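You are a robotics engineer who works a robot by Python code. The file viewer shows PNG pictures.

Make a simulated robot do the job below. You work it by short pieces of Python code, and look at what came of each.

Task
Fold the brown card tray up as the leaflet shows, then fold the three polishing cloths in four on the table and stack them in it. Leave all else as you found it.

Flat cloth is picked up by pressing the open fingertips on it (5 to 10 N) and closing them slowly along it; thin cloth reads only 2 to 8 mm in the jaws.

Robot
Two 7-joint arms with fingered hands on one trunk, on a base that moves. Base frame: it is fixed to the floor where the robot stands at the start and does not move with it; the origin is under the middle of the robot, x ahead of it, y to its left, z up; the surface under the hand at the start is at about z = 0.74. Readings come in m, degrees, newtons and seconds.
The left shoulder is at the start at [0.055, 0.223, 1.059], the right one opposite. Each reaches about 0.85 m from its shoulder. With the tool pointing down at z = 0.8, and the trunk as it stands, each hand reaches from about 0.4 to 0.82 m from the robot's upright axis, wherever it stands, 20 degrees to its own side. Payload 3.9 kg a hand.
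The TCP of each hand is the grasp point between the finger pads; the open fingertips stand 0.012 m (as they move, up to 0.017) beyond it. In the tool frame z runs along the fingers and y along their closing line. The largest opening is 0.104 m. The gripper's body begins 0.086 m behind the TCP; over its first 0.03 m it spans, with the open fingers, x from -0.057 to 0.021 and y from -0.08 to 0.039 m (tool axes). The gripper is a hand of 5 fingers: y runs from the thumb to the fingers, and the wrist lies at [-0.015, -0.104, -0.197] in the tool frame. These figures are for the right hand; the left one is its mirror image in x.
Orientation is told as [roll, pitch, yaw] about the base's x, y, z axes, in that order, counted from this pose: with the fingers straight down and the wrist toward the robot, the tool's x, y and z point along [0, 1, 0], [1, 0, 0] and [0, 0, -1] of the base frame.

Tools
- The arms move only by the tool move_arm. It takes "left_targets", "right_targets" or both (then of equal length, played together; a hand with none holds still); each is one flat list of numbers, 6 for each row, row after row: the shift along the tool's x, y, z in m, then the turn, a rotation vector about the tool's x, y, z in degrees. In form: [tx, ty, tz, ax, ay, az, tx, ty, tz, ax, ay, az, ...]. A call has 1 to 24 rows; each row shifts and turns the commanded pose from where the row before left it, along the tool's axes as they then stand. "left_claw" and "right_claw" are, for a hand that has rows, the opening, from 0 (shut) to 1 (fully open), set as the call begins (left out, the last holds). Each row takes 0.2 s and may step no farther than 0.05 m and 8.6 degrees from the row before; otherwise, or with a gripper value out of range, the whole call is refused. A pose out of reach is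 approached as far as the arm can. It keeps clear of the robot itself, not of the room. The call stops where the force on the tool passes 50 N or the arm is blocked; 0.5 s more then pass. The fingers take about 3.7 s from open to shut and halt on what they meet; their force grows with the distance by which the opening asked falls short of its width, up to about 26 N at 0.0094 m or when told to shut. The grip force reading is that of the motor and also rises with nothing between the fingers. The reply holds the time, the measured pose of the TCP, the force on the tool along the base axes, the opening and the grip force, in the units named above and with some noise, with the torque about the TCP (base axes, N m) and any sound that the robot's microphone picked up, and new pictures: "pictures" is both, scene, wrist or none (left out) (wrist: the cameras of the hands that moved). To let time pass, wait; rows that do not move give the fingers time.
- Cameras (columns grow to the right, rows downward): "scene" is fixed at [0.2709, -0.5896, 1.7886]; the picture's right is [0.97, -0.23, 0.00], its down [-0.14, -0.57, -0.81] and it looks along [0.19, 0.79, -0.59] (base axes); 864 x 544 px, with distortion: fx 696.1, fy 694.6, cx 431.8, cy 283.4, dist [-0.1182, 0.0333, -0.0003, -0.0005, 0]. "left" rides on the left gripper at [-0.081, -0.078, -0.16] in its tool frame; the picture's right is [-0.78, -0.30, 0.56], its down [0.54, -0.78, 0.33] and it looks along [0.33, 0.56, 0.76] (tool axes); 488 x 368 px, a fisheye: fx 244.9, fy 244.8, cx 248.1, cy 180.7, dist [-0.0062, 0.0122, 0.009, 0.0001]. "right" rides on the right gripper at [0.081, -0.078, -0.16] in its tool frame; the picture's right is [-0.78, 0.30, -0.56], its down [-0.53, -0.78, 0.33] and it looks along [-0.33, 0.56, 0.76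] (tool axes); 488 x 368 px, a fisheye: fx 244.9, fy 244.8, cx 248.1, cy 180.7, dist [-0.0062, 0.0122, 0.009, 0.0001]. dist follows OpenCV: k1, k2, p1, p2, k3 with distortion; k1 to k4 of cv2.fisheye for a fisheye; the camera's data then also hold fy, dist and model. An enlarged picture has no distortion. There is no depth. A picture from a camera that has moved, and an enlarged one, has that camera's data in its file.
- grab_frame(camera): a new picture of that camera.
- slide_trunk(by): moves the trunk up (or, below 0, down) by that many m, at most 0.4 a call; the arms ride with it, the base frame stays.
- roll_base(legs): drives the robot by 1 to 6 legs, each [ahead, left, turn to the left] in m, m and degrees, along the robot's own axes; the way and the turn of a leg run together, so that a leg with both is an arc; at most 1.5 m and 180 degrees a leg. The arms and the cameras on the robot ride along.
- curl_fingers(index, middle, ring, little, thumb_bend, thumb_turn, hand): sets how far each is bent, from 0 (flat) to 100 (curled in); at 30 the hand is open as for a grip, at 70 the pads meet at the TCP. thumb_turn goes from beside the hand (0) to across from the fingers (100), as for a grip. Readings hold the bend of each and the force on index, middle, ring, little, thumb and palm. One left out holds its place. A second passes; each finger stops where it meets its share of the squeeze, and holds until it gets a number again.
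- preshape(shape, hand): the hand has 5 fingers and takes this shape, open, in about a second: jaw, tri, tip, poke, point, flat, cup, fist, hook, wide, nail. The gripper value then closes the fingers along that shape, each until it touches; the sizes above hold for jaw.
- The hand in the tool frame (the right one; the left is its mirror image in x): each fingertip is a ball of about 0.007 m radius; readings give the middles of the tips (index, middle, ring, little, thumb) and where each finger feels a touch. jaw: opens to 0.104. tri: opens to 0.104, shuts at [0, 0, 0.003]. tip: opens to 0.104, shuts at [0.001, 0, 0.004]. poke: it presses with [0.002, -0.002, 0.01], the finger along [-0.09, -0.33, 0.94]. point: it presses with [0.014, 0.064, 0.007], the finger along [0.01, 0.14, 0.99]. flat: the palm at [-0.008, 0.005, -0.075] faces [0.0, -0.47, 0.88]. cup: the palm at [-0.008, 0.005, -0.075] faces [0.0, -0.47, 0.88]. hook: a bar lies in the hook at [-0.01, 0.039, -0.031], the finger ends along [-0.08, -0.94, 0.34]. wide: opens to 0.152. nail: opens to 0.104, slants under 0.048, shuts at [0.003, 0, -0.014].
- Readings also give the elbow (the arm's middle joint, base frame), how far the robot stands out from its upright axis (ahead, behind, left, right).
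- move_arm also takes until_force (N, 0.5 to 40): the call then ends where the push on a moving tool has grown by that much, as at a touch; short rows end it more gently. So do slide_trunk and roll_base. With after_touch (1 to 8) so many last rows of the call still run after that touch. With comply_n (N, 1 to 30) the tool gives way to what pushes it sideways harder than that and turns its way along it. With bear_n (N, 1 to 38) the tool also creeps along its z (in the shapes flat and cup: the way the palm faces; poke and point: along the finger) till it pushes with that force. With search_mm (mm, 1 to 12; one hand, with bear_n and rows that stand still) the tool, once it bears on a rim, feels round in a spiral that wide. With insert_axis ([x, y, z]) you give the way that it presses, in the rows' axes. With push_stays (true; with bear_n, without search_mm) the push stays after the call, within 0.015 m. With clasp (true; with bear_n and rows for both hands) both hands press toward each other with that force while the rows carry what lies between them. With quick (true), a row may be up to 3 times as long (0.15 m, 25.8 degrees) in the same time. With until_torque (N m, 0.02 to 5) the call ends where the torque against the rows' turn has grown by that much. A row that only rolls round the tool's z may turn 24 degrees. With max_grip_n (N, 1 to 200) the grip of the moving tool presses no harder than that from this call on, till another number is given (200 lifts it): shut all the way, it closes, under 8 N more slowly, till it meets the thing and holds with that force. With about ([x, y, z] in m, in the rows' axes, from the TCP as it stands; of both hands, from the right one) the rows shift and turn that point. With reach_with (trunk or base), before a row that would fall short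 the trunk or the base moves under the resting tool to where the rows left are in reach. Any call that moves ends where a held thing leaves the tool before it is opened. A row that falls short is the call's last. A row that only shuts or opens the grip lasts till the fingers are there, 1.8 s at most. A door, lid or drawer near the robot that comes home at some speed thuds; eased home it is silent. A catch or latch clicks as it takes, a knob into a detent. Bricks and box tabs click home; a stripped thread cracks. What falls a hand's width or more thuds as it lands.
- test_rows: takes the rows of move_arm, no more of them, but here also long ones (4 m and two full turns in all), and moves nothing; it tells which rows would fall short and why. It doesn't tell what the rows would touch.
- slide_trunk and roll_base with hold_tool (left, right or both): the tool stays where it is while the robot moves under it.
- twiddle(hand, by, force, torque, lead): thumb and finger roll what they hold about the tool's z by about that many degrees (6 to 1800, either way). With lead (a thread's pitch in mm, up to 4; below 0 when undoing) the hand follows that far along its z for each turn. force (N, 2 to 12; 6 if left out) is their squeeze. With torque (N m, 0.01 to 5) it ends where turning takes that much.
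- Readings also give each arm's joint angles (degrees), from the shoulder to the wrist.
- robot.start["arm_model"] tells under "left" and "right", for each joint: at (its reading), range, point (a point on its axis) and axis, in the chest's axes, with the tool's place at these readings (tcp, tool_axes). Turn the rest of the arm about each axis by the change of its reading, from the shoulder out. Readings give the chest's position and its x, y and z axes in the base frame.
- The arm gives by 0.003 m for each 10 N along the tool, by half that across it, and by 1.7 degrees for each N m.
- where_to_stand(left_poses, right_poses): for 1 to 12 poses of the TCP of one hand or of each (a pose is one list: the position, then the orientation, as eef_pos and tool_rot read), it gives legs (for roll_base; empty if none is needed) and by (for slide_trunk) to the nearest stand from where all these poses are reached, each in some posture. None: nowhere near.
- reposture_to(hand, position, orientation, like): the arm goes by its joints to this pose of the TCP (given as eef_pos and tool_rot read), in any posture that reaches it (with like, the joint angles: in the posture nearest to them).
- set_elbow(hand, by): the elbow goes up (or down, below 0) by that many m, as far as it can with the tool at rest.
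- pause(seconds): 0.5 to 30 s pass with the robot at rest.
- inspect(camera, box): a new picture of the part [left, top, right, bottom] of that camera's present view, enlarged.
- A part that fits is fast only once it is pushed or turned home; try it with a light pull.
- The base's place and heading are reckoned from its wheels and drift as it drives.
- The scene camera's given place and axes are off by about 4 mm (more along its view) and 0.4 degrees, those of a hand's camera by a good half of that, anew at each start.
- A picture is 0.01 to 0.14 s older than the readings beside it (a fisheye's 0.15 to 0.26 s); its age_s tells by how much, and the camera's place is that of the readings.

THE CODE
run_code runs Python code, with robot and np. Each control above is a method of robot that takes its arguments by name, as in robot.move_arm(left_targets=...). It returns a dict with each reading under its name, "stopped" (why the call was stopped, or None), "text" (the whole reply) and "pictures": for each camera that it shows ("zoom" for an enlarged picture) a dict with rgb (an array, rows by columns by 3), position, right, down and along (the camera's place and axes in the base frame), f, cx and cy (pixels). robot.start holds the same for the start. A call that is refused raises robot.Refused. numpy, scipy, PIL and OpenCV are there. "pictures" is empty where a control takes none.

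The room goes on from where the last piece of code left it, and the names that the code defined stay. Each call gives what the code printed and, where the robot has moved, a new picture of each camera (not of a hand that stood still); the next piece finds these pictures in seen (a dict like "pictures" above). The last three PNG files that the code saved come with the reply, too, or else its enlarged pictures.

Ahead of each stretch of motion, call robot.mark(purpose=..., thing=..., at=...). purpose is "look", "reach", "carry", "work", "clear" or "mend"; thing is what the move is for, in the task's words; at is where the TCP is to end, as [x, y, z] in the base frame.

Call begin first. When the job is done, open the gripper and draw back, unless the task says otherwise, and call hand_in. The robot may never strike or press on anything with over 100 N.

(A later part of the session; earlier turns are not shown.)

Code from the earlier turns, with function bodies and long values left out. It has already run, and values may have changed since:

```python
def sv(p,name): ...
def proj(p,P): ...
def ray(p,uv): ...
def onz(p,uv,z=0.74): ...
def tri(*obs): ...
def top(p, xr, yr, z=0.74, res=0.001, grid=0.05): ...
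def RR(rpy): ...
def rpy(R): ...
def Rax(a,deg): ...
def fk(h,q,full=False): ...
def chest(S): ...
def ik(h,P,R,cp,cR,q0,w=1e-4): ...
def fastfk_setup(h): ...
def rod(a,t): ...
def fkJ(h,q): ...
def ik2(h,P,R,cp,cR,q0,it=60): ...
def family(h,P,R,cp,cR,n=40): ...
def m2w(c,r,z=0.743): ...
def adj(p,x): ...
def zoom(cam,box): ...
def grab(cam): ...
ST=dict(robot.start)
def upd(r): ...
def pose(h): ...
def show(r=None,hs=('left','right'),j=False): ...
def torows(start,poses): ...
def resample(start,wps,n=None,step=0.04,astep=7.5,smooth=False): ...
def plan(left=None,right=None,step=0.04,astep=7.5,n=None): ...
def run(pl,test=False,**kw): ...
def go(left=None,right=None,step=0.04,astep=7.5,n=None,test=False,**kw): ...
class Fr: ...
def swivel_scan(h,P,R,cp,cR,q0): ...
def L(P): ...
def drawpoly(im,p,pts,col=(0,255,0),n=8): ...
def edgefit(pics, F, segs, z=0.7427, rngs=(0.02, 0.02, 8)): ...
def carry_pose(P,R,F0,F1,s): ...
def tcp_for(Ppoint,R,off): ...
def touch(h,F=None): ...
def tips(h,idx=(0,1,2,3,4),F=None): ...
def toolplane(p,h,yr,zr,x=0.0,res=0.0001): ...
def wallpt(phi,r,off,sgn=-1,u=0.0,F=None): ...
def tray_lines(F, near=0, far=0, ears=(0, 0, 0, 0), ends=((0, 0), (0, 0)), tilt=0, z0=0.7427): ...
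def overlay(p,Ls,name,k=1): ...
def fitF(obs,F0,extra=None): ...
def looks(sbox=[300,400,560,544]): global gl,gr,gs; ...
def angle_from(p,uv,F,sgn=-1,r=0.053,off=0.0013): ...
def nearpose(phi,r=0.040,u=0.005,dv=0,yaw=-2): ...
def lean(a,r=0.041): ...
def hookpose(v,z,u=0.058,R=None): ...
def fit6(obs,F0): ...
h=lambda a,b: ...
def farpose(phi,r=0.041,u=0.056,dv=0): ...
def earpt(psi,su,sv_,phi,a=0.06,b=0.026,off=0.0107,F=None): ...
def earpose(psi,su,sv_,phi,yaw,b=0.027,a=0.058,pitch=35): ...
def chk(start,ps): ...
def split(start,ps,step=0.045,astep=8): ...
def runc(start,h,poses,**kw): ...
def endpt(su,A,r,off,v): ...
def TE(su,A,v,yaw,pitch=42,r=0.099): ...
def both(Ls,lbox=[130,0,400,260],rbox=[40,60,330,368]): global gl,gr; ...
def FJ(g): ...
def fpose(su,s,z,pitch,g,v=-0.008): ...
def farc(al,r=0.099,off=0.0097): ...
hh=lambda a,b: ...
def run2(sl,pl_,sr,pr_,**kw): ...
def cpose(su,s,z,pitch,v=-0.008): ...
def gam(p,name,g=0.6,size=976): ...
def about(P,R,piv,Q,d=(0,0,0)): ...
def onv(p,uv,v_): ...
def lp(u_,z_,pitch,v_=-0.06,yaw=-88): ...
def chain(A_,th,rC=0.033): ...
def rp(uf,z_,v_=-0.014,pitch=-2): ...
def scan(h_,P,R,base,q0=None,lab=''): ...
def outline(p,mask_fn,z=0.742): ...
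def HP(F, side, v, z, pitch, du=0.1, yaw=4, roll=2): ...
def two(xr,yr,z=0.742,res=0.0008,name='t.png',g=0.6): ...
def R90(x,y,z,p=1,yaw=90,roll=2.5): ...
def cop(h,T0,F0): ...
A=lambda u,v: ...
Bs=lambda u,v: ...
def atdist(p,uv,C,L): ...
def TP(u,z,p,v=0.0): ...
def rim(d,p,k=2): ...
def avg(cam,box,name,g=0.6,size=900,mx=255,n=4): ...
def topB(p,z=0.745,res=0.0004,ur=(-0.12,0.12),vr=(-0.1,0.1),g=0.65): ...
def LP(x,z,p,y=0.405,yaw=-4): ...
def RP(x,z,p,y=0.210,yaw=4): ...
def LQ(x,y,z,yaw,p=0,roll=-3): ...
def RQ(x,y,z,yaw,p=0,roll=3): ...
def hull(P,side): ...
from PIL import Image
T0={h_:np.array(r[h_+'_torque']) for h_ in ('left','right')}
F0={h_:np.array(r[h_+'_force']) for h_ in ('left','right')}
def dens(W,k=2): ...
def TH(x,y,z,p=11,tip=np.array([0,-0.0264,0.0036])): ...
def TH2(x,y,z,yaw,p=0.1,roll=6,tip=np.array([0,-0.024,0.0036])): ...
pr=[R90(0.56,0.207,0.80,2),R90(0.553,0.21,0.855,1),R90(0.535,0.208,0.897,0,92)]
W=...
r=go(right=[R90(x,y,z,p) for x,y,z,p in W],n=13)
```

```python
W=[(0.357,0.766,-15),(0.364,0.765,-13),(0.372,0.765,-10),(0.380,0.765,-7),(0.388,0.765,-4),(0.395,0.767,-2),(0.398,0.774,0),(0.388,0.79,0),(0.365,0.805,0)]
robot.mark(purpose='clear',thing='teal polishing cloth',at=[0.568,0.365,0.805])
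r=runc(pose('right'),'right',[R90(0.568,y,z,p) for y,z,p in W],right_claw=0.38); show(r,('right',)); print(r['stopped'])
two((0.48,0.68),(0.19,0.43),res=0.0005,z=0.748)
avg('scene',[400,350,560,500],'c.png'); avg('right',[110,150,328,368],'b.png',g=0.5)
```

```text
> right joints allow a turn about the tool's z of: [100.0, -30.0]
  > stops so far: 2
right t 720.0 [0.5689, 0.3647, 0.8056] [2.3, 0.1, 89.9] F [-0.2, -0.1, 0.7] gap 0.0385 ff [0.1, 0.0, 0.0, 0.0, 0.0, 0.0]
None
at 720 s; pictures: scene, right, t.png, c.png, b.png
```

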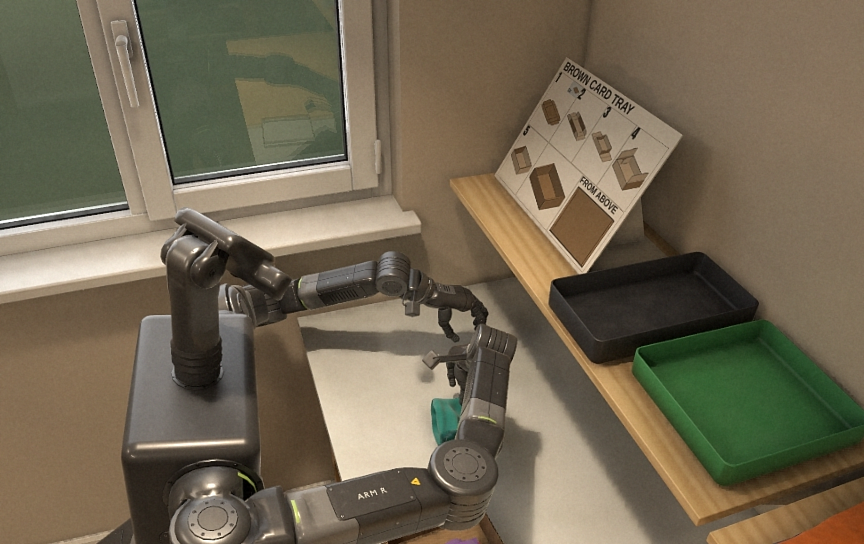

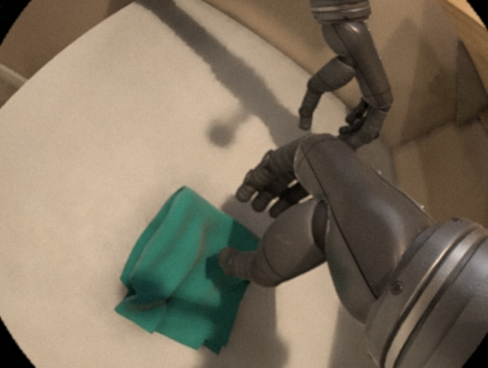

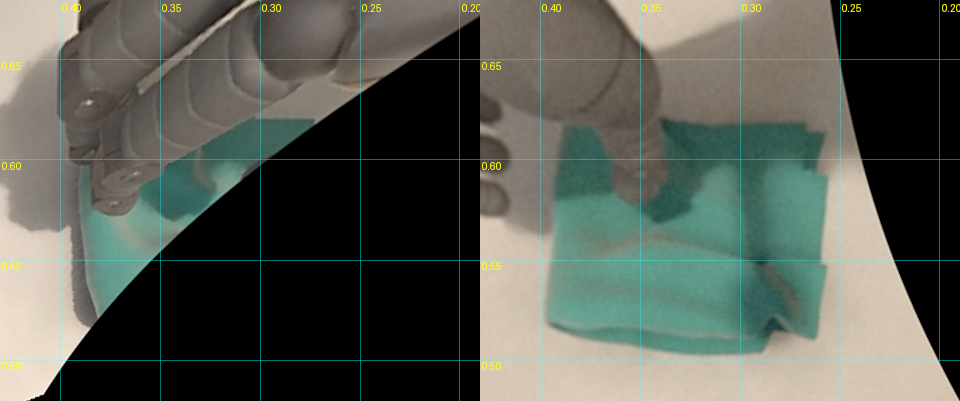

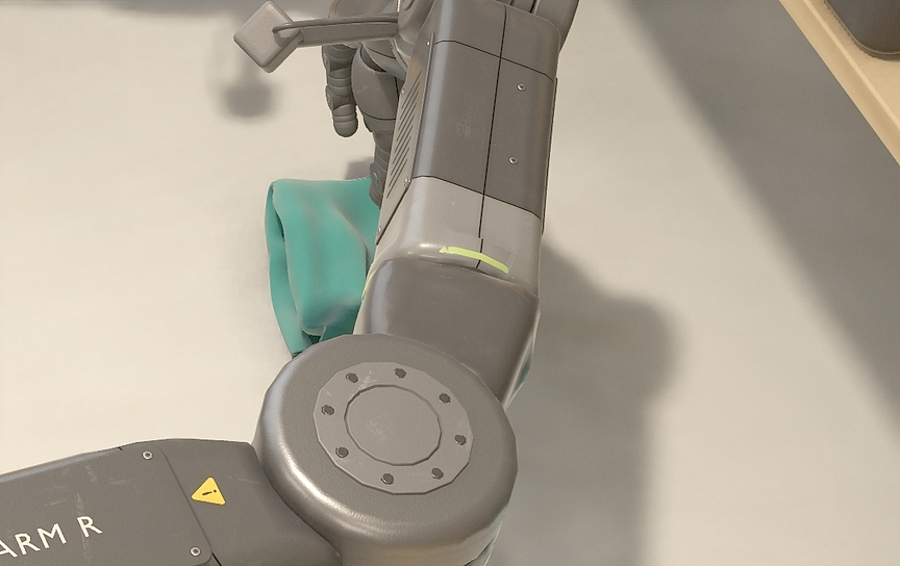

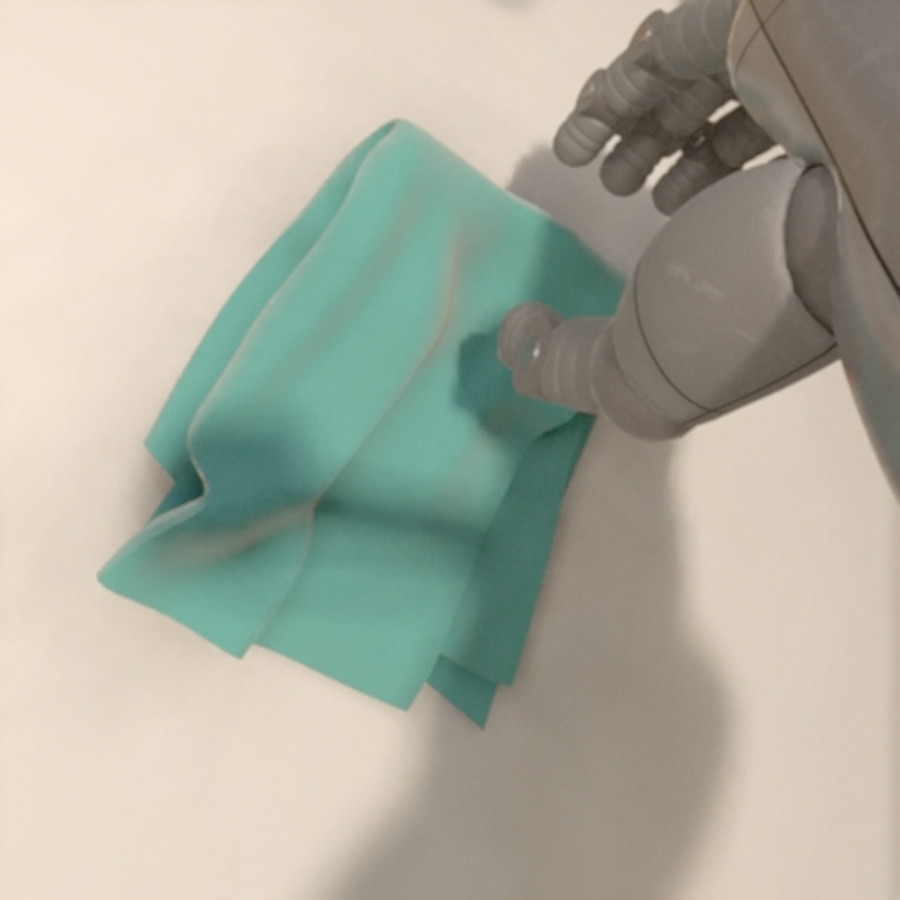

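```python
za=avg('right',[105,175,245,345],'a.png',g=0.5); zb=avg('scene',[422,385,482,455],'b.png',g=0.5)
print(type(za), (len(za) if hasattr(za,'__len__') else ''))
if isinstance(za,tuple): print([type(x) for x in za], za[1] if not isinstance(za[1],dict) else '')
elif isinstance(za,dict): print({k:(v if k!='rgb' else v.shape) for k,v in za.items()})
```

```text
<class 'NoneType'>
at 720 s; pictures: a.png, b.png
```

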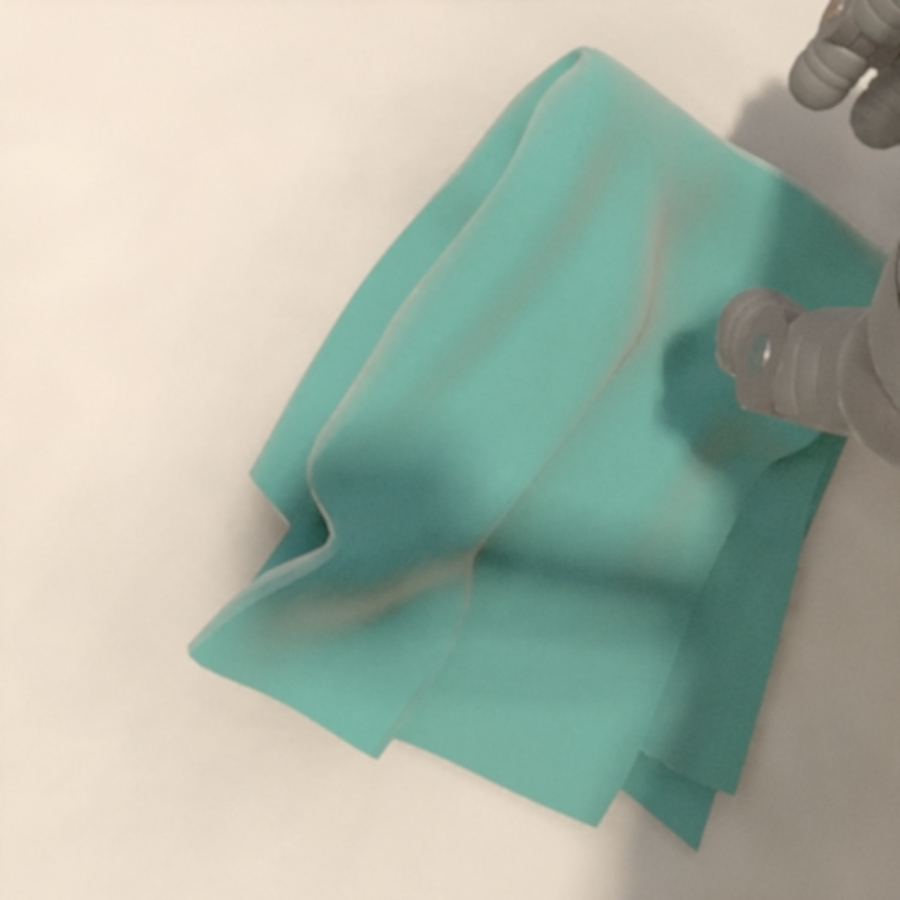

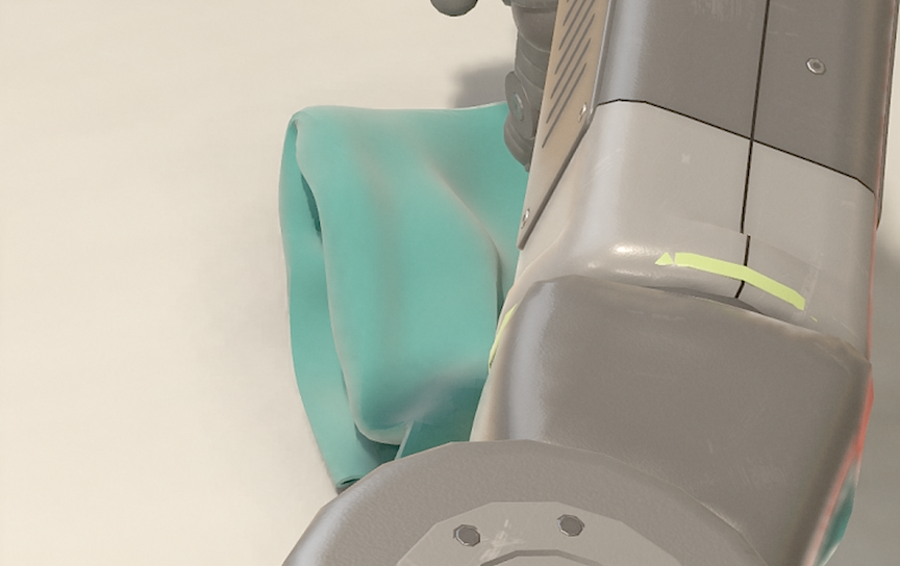

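```python
def ZP(cam,box):
    return robot.inspect(camera=cam,box=box)['pictures']['zoom']
def zray(z,uv,size=900):
    H,W_=z['rgb'].shape[:2]; k=W_/size
    x=(uv[0]*k-z['cx'])/z['f']; y=(uv[1]*k-z['cy'])/z['f']
    d=np.array(z['along'])+x*np.array(z['right'])+y*np.array(z['down'])
    return np.array(z['position']),d/np.linalg.norm(d)
def ztri(*obs):
    A_=np.zeros((3,3)); b_=np.zeros(3); rs=[zray(z,uv) for z,uv in obs]
    for o,d in rs:
        M=np.eye(3)-np.outer(d,d); A_+=M; b_+=M@o
    P=np.linalg.solve(A_,b_)
    return np.round(P,4),[round(float(np.linalg.norm(np.cross(P-o,d))),4) for o,d in rs]
za=ZP('right',[105,175,245,345]); zb=ZP('scene',[422,385,482,455])
print('fold near end',ztri((za,(584,48)),(zb,(297,112))))
print('ridge knee',ztri((za,(310,470)),(zb,(356,425))))
print('valley',ztri((za,(331,543)),(zb,(408,430))))
print('bottom near corner',ztri((za,(251,472)),(zb,(338,490))))
Image.fromarray(za['rgb']).save('a.png')
```

```text
fold near end (array([0.5145, 0.3939, 0.755 ]), [0.0042, 0.0042])
ridge knee (array([0.507 , 0.2935, 0.7499]), [0.0061, 0.0061])
valley (array([0.5166, 0.2839, 0.7565]), [0.0053, 0.0053])
bottom near corner (array([0.5004, 0.29  , 0.7313]), [0.0048, 0.0048])
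at 720 s; pictures: a.png
```

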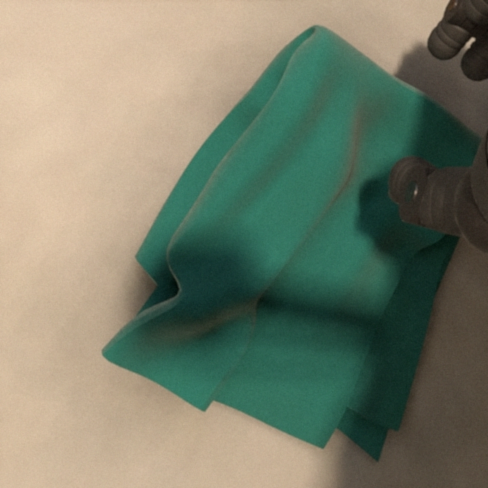

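```python
robot.mark(purpose='reach',thing='teal polishing cloth',at=[0.563,0.379,0.756])
r=go(right=[R90(0.564,0.379,0.78,-2),R90(0.563,0.379,0.758,-2)],n=4,right_claw=0.35); show(r,('right',))
T0['right']=np.array(r['right_torque']); F0['right']=np.array(r['right_force'])
r=robot.move_arm(right_targets=[0]*30,bear_n=5); upd(r); show(r,('right',))
print(cop('right',T0['right'],F0['right']))
P,Rm=pose('right'); print(np.round(P+np.array(ST['right_fingertips'])@Rm.T,4))
avg('right',[110,150,328,368],'b.png',g=0.5); two((0.48,0.68),(0.22,0.46),res=0.0005,z=0.748)
```

```text
> right joints allow a turn about the tool's z of: [90.0, -20.0]
  > stops so far: 2
right t 721.1 [0.5624, 0.3791, 0.7584] [3.0, 1.8, 89.9] F [-0.3, 0.0, 0.6] gap 0.0367 ff [0.1, 0.0, 0.0, 0.0, 0.0, 0.1]
  > right joints allow a turn about the tool's z of: [90.0, -20.0]
  > stops so far: 2
right t 722.3 [0.562, 0.3788, 0.7534] [3.0, 1.8, 89.9] F [0.0, -0.1, 3.3] gap 0.0367 ff [0.0, 0.0, 0.0, 0.1, 0.0, 0.1]
(np.float64(2.7), 'cop x,y', array([-0.0002, -0.026 ]))
[[0.5557 0.4046 0.7485]
 [0.5728 0.4041 0.7474]
 [0.5896 0.4042 0.7512]
 [0.6047 0.407  0.7619]
 [0.5616 0.3521 0.7512]]
at 722 s; pictures: scene, right, b.png, t.png
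```

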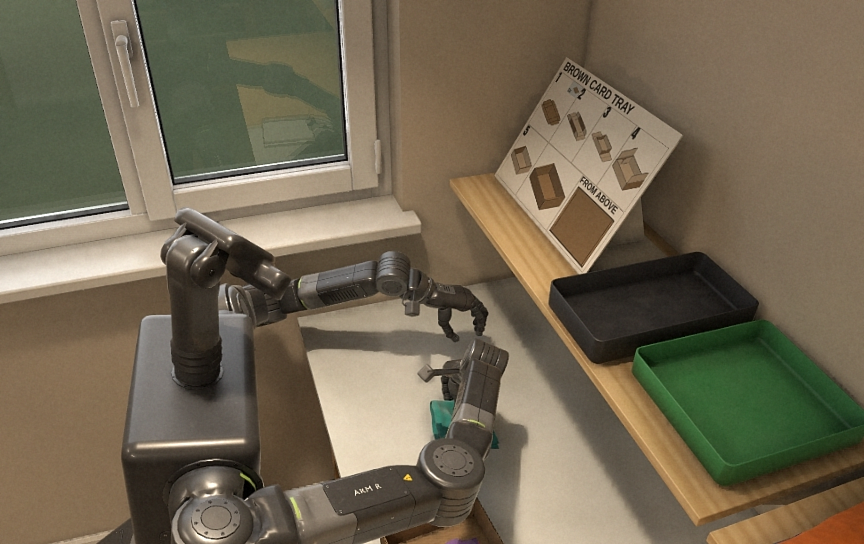

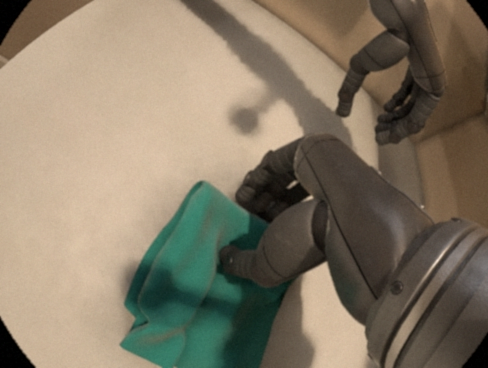

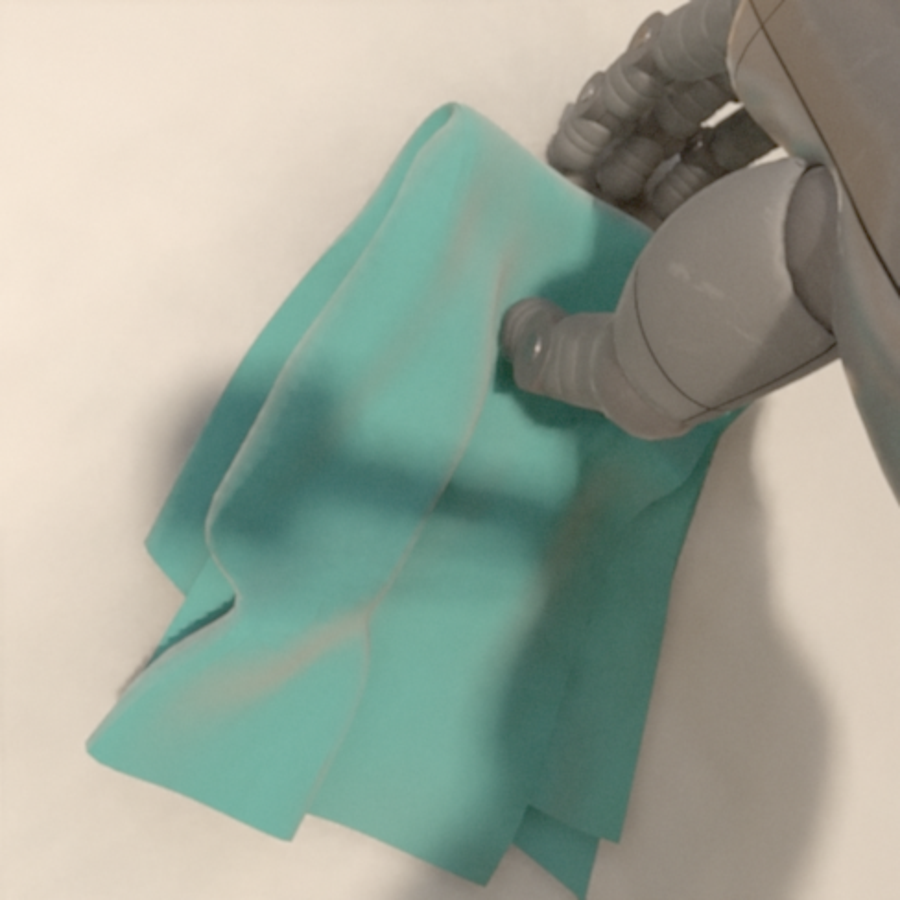

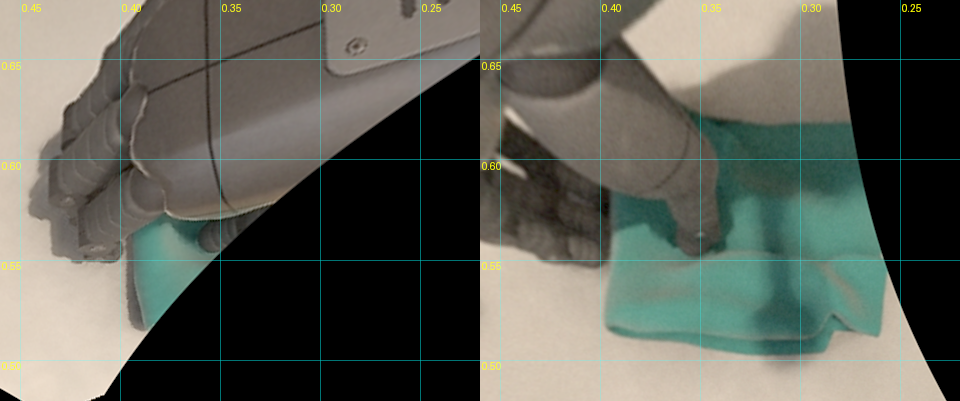

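```python
r=robot.move_arm(right_targets=[0]*12,bear_n=5); upd(r); print(cop('right',T0['right'],F0['right']))
r=robot.move_arm(right_targets=[0]*54,bear_n=4.5,right_claw=0); upd(r); show(r,('right',)); print(r['stopped'])
print(np.round(ST['right_fingertips'],4).tolist())
avg('right',[110,150,328,368],'b.png',g=0.5); two((0.48,0.68),(0.22,0.46),res=0.0005,z=0.748); avg('left',[400,220,488,340],'a.png')
```

```text
(np.float64(5.2), 'cop x,y', array([-0.0058, -0.0192]))
  > right joints allow a turn about the tool's z of: [90.0, -20.0]
  > stops so far: 2
right t 726.7 [0.5615, 0.3799, 0.7542] [2.9, 1.7, 89.9] F [-0.7, 0.6, 4.4] gap 0.0 ff [0.1, 0.1, 0.0, 0.0, 0.1, 0.0]
None
[[0.0067, 0.0034, 0.0032], [-0.0132, 0.0028, 0.0035], [-0.0269, 0.0, -0.0004], [-0.0428, 0.0006, -0.0112], [-0.001, -0.0094, 0.0034]]
at 727 s; pictures: scene, right, b.png, t.png, a.png
```

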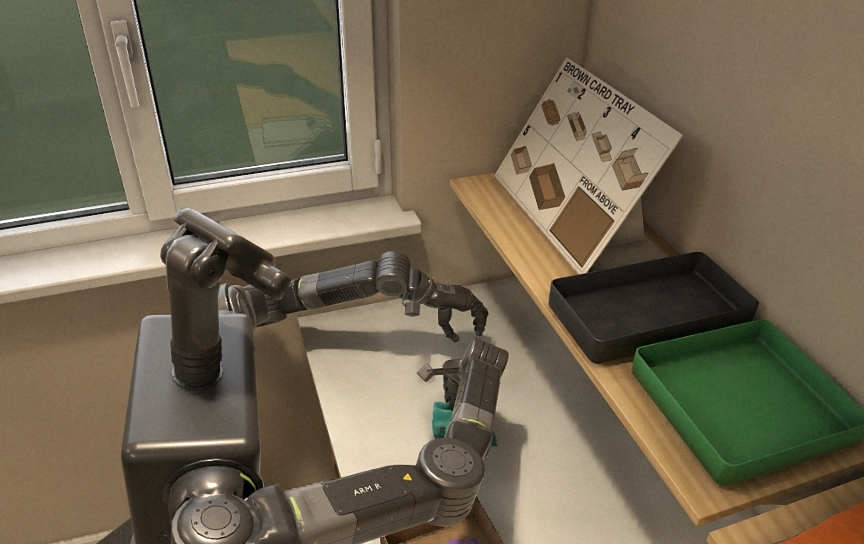

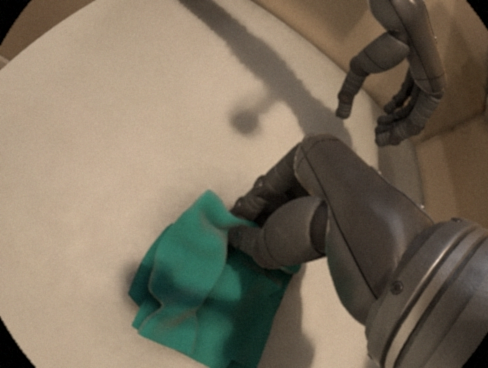

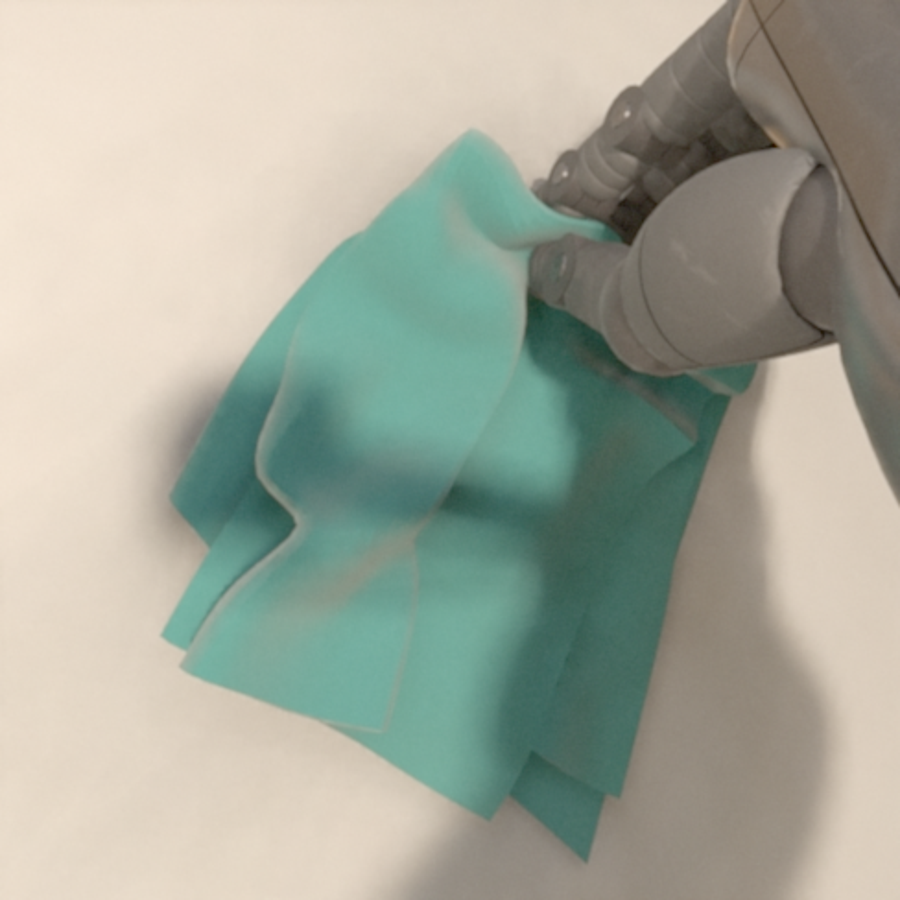

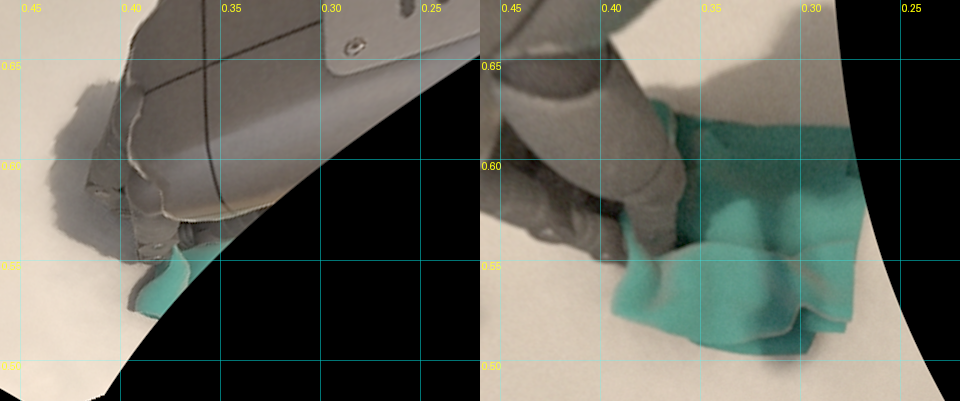

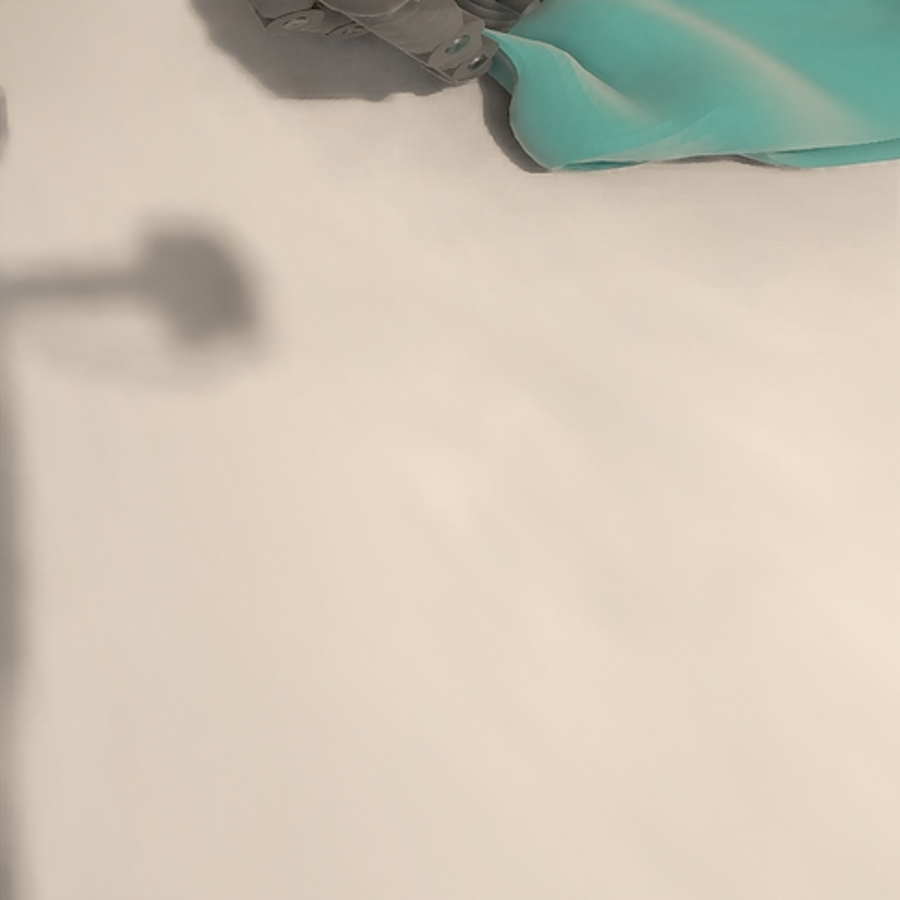

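```python
pr=[R90(0.561,0.379,0.80,-1.5),R90(0.558,0.368,0.86,0),R90(0.545,0.335,0.905,0,91)]
robot.mark(purpose='carry',thing='teal polishing cloth',at=list(np.round(TP(0.048,0.787,-13,-0.002)[0],3)))
r=go(right=pr,n=8); show(r,('right',)); print(r['stopped'])
avg('scene',[400,350,520,460],'a.png',g=0.5); avg('right',[120,150,310,340],'b.png',g=0.5); avg('left',[388,80,488,280],'c.png')
```

```text
> right joints allow a turn about the tool's z of: [110.0, -50.0]
  > stops so far: 2
right t 728.9 [0.5455, 0.3339, 0.9033] [2.3, 0.3, 91.0] F [-0.8, -0.1, 0.5] gap 0.0 ff [0.0, 0.1, 0.0, 0.1, 0.0, 0.0]
None
at 731 s; pictures: scene, right, a.png, b.png, c.png
```

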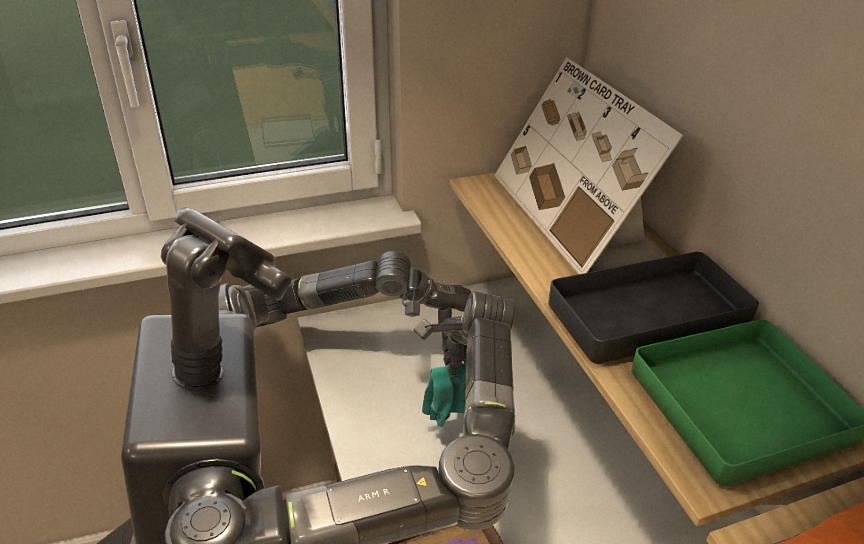

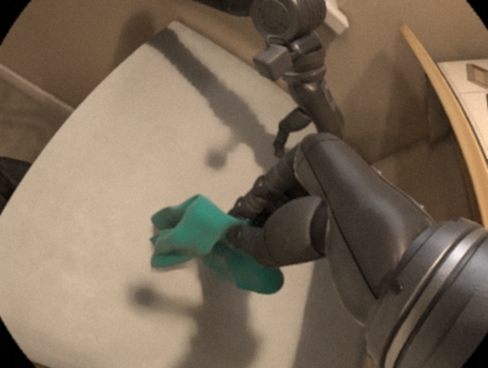

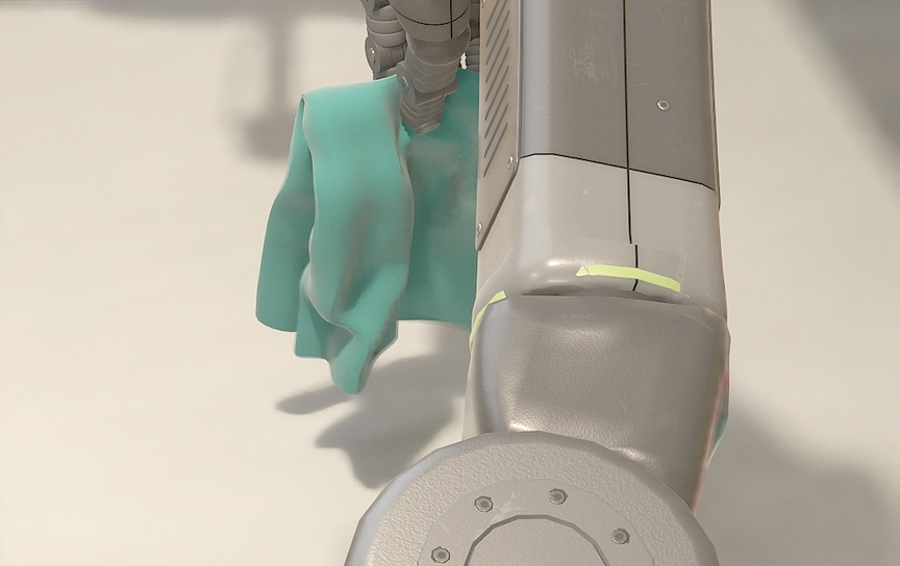

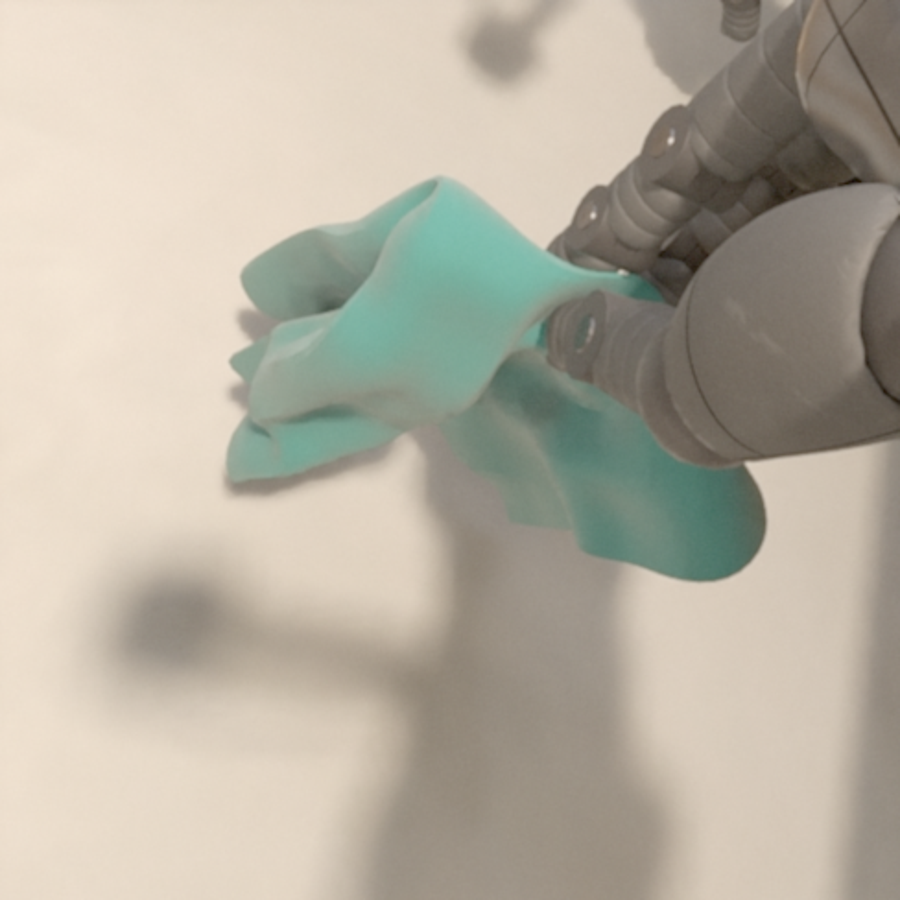

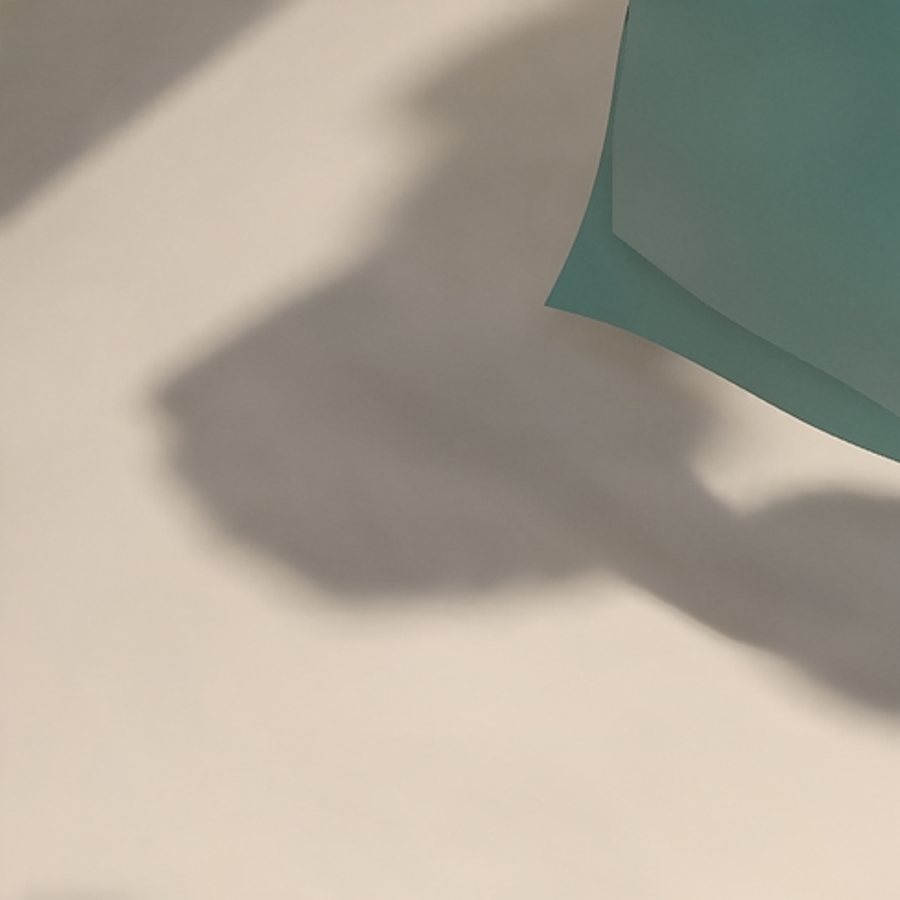

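```python
pr=[R90(0.505,0.24,0.93,0,94),TP(0.12,0.937,0,-0.002),TP(0.03,0.932,0,-0.002),TP(-0.018,0.918,0,-0.002),TP(-0.036,0.897,0,-0.002)]
W4=[(-0.036,0.876,-1),(-0.026,0.857,-3),(-0.003,0.841,-6),(0.028,0.814,-10),(0.05,0.788,-13)]
t=go(right=pr+[TP(u,z,p,-0.002) for u,z,p in W4],n=24,test=True)
if 'every row' in t['text']:
    r=go(right=pr,n=15); show(r,('right',),j=True); print(r['stopped'])
    p=grab('right')
    a=np.hstack([np.array(topB(p,0.797,res=0.0004,ur=(-0.12,0.14),vr=(-0.11,0.11))),np.array(topB(p,0.762,res=0.0004,ur=(-0.12,0.14),vr=(-0.11,0.11)))]); Image.fromarray(a).save('t.png')
    avg('right',[110,110,340,340],'b.png',g=0.5)
```

```text
24 rows; test: every row is in reach
right fingertips at the last pose, as now bent (base frame): [[0.445, 0.04, 0.782], [0.465, 0.043, 0.781], [0.479, 0.043, 0.786], [0.495, 0.049, 0.796], [0.455, 0.03, 0.785]]
  > right joints allow a turn about the tool's z of: [190.0, -150.0]
  > stops so far: 2
right t 734.7 [0.4663, -0.0449, 0.8952] [2.0, -0.2, 98.6] F [-0.8, 0.0, 0.2] gap 0.0 ff [0.0, 0.1, 0.0, 0.0, 0.1, 0.1] q [89.7, 64.1, -72.9, 114.2, 119.4, -76.5, -49.7] el [0.293, -0.359, 1.041]
None
at 735 s; pictures: scene, right, t.png, b.png
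```

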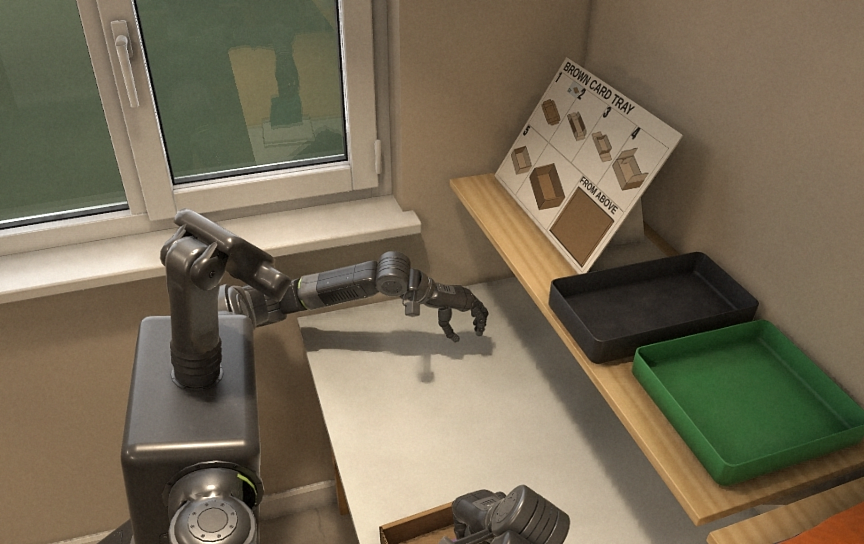

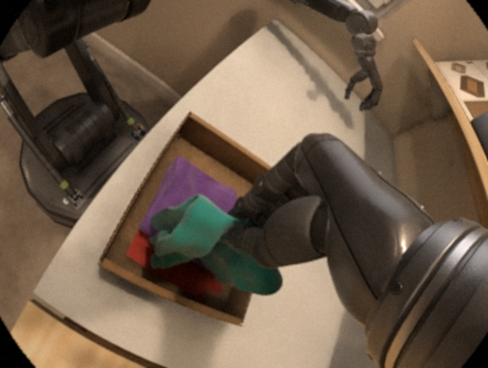

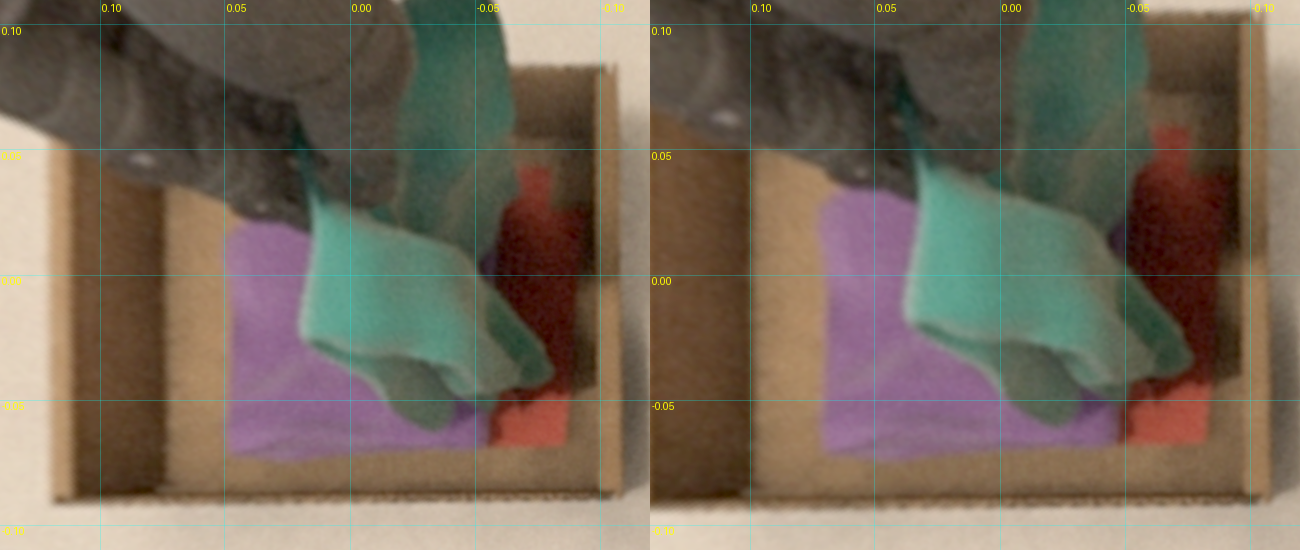

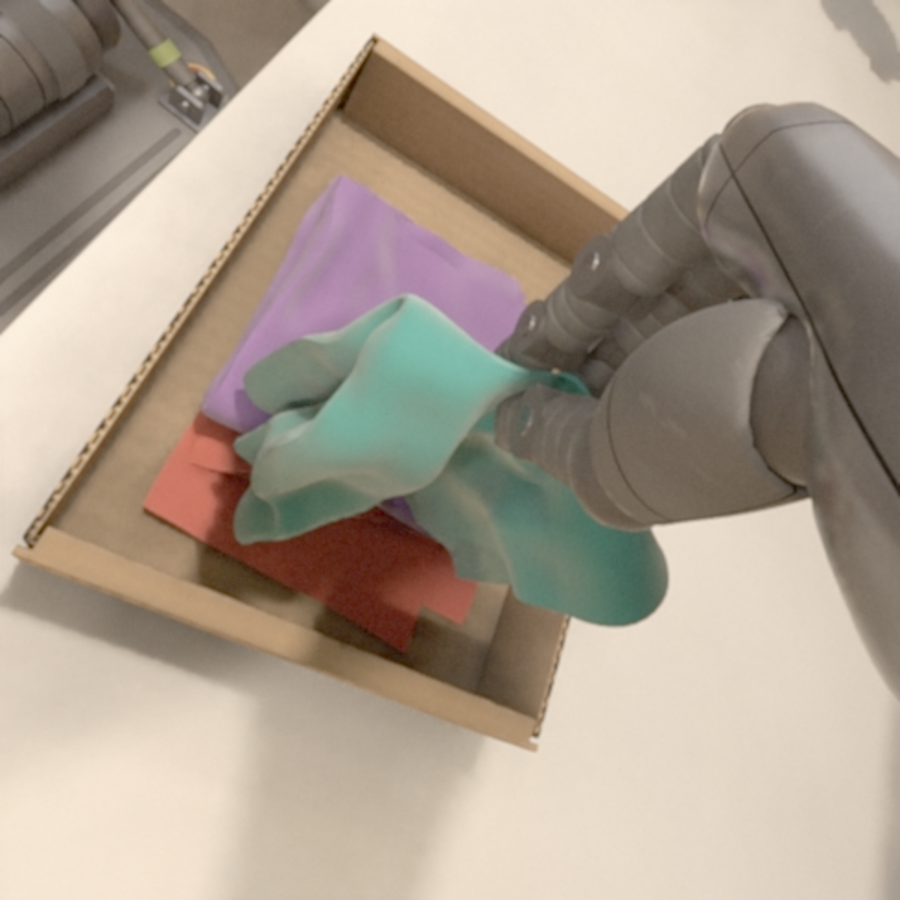

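```python
W4=[(-0.035,0.882,-1),(-0.022,0.865,-3),(0.002,0.847,-6),(0.03,0.819,-10),(0.047,0.797,-12),(0.056,0.786,-13)]
r=go(right=[TP(u,z,p,-0.002) for u,z,p in W4],n=11); show(r,('right',)); print(r['stopped'])
p=grab('right')
a=np.hstack([np.array(topB(p,0.797,res=0.0004,ur=(-0.12,0.14),vr=(-0.11,0.11))),np.array(topB(p,0.768,res=0.0004,ur=(-0.12,0.14),vr=(-0.11,0.11)))]); Image.fromarray(a).save('t.png')
avg('right',[90,128,330,368],'b.png',g=0.5)
```

```text
> right joints allow a turn about the tool's z of: [160.0, -170.0]
  > stops so far: 2
right t 738.3 [0.4508, 0.0456, 0.7865] [2.0, 13.0, 98.5] F [-0.8, 0.4, 0.7] gap 0.0 ff [0.0, 0.1, 0.0, 0.0, 0.0, 0.0]
None
at 742 s; pictures: scene, right, t.png, b.png
```

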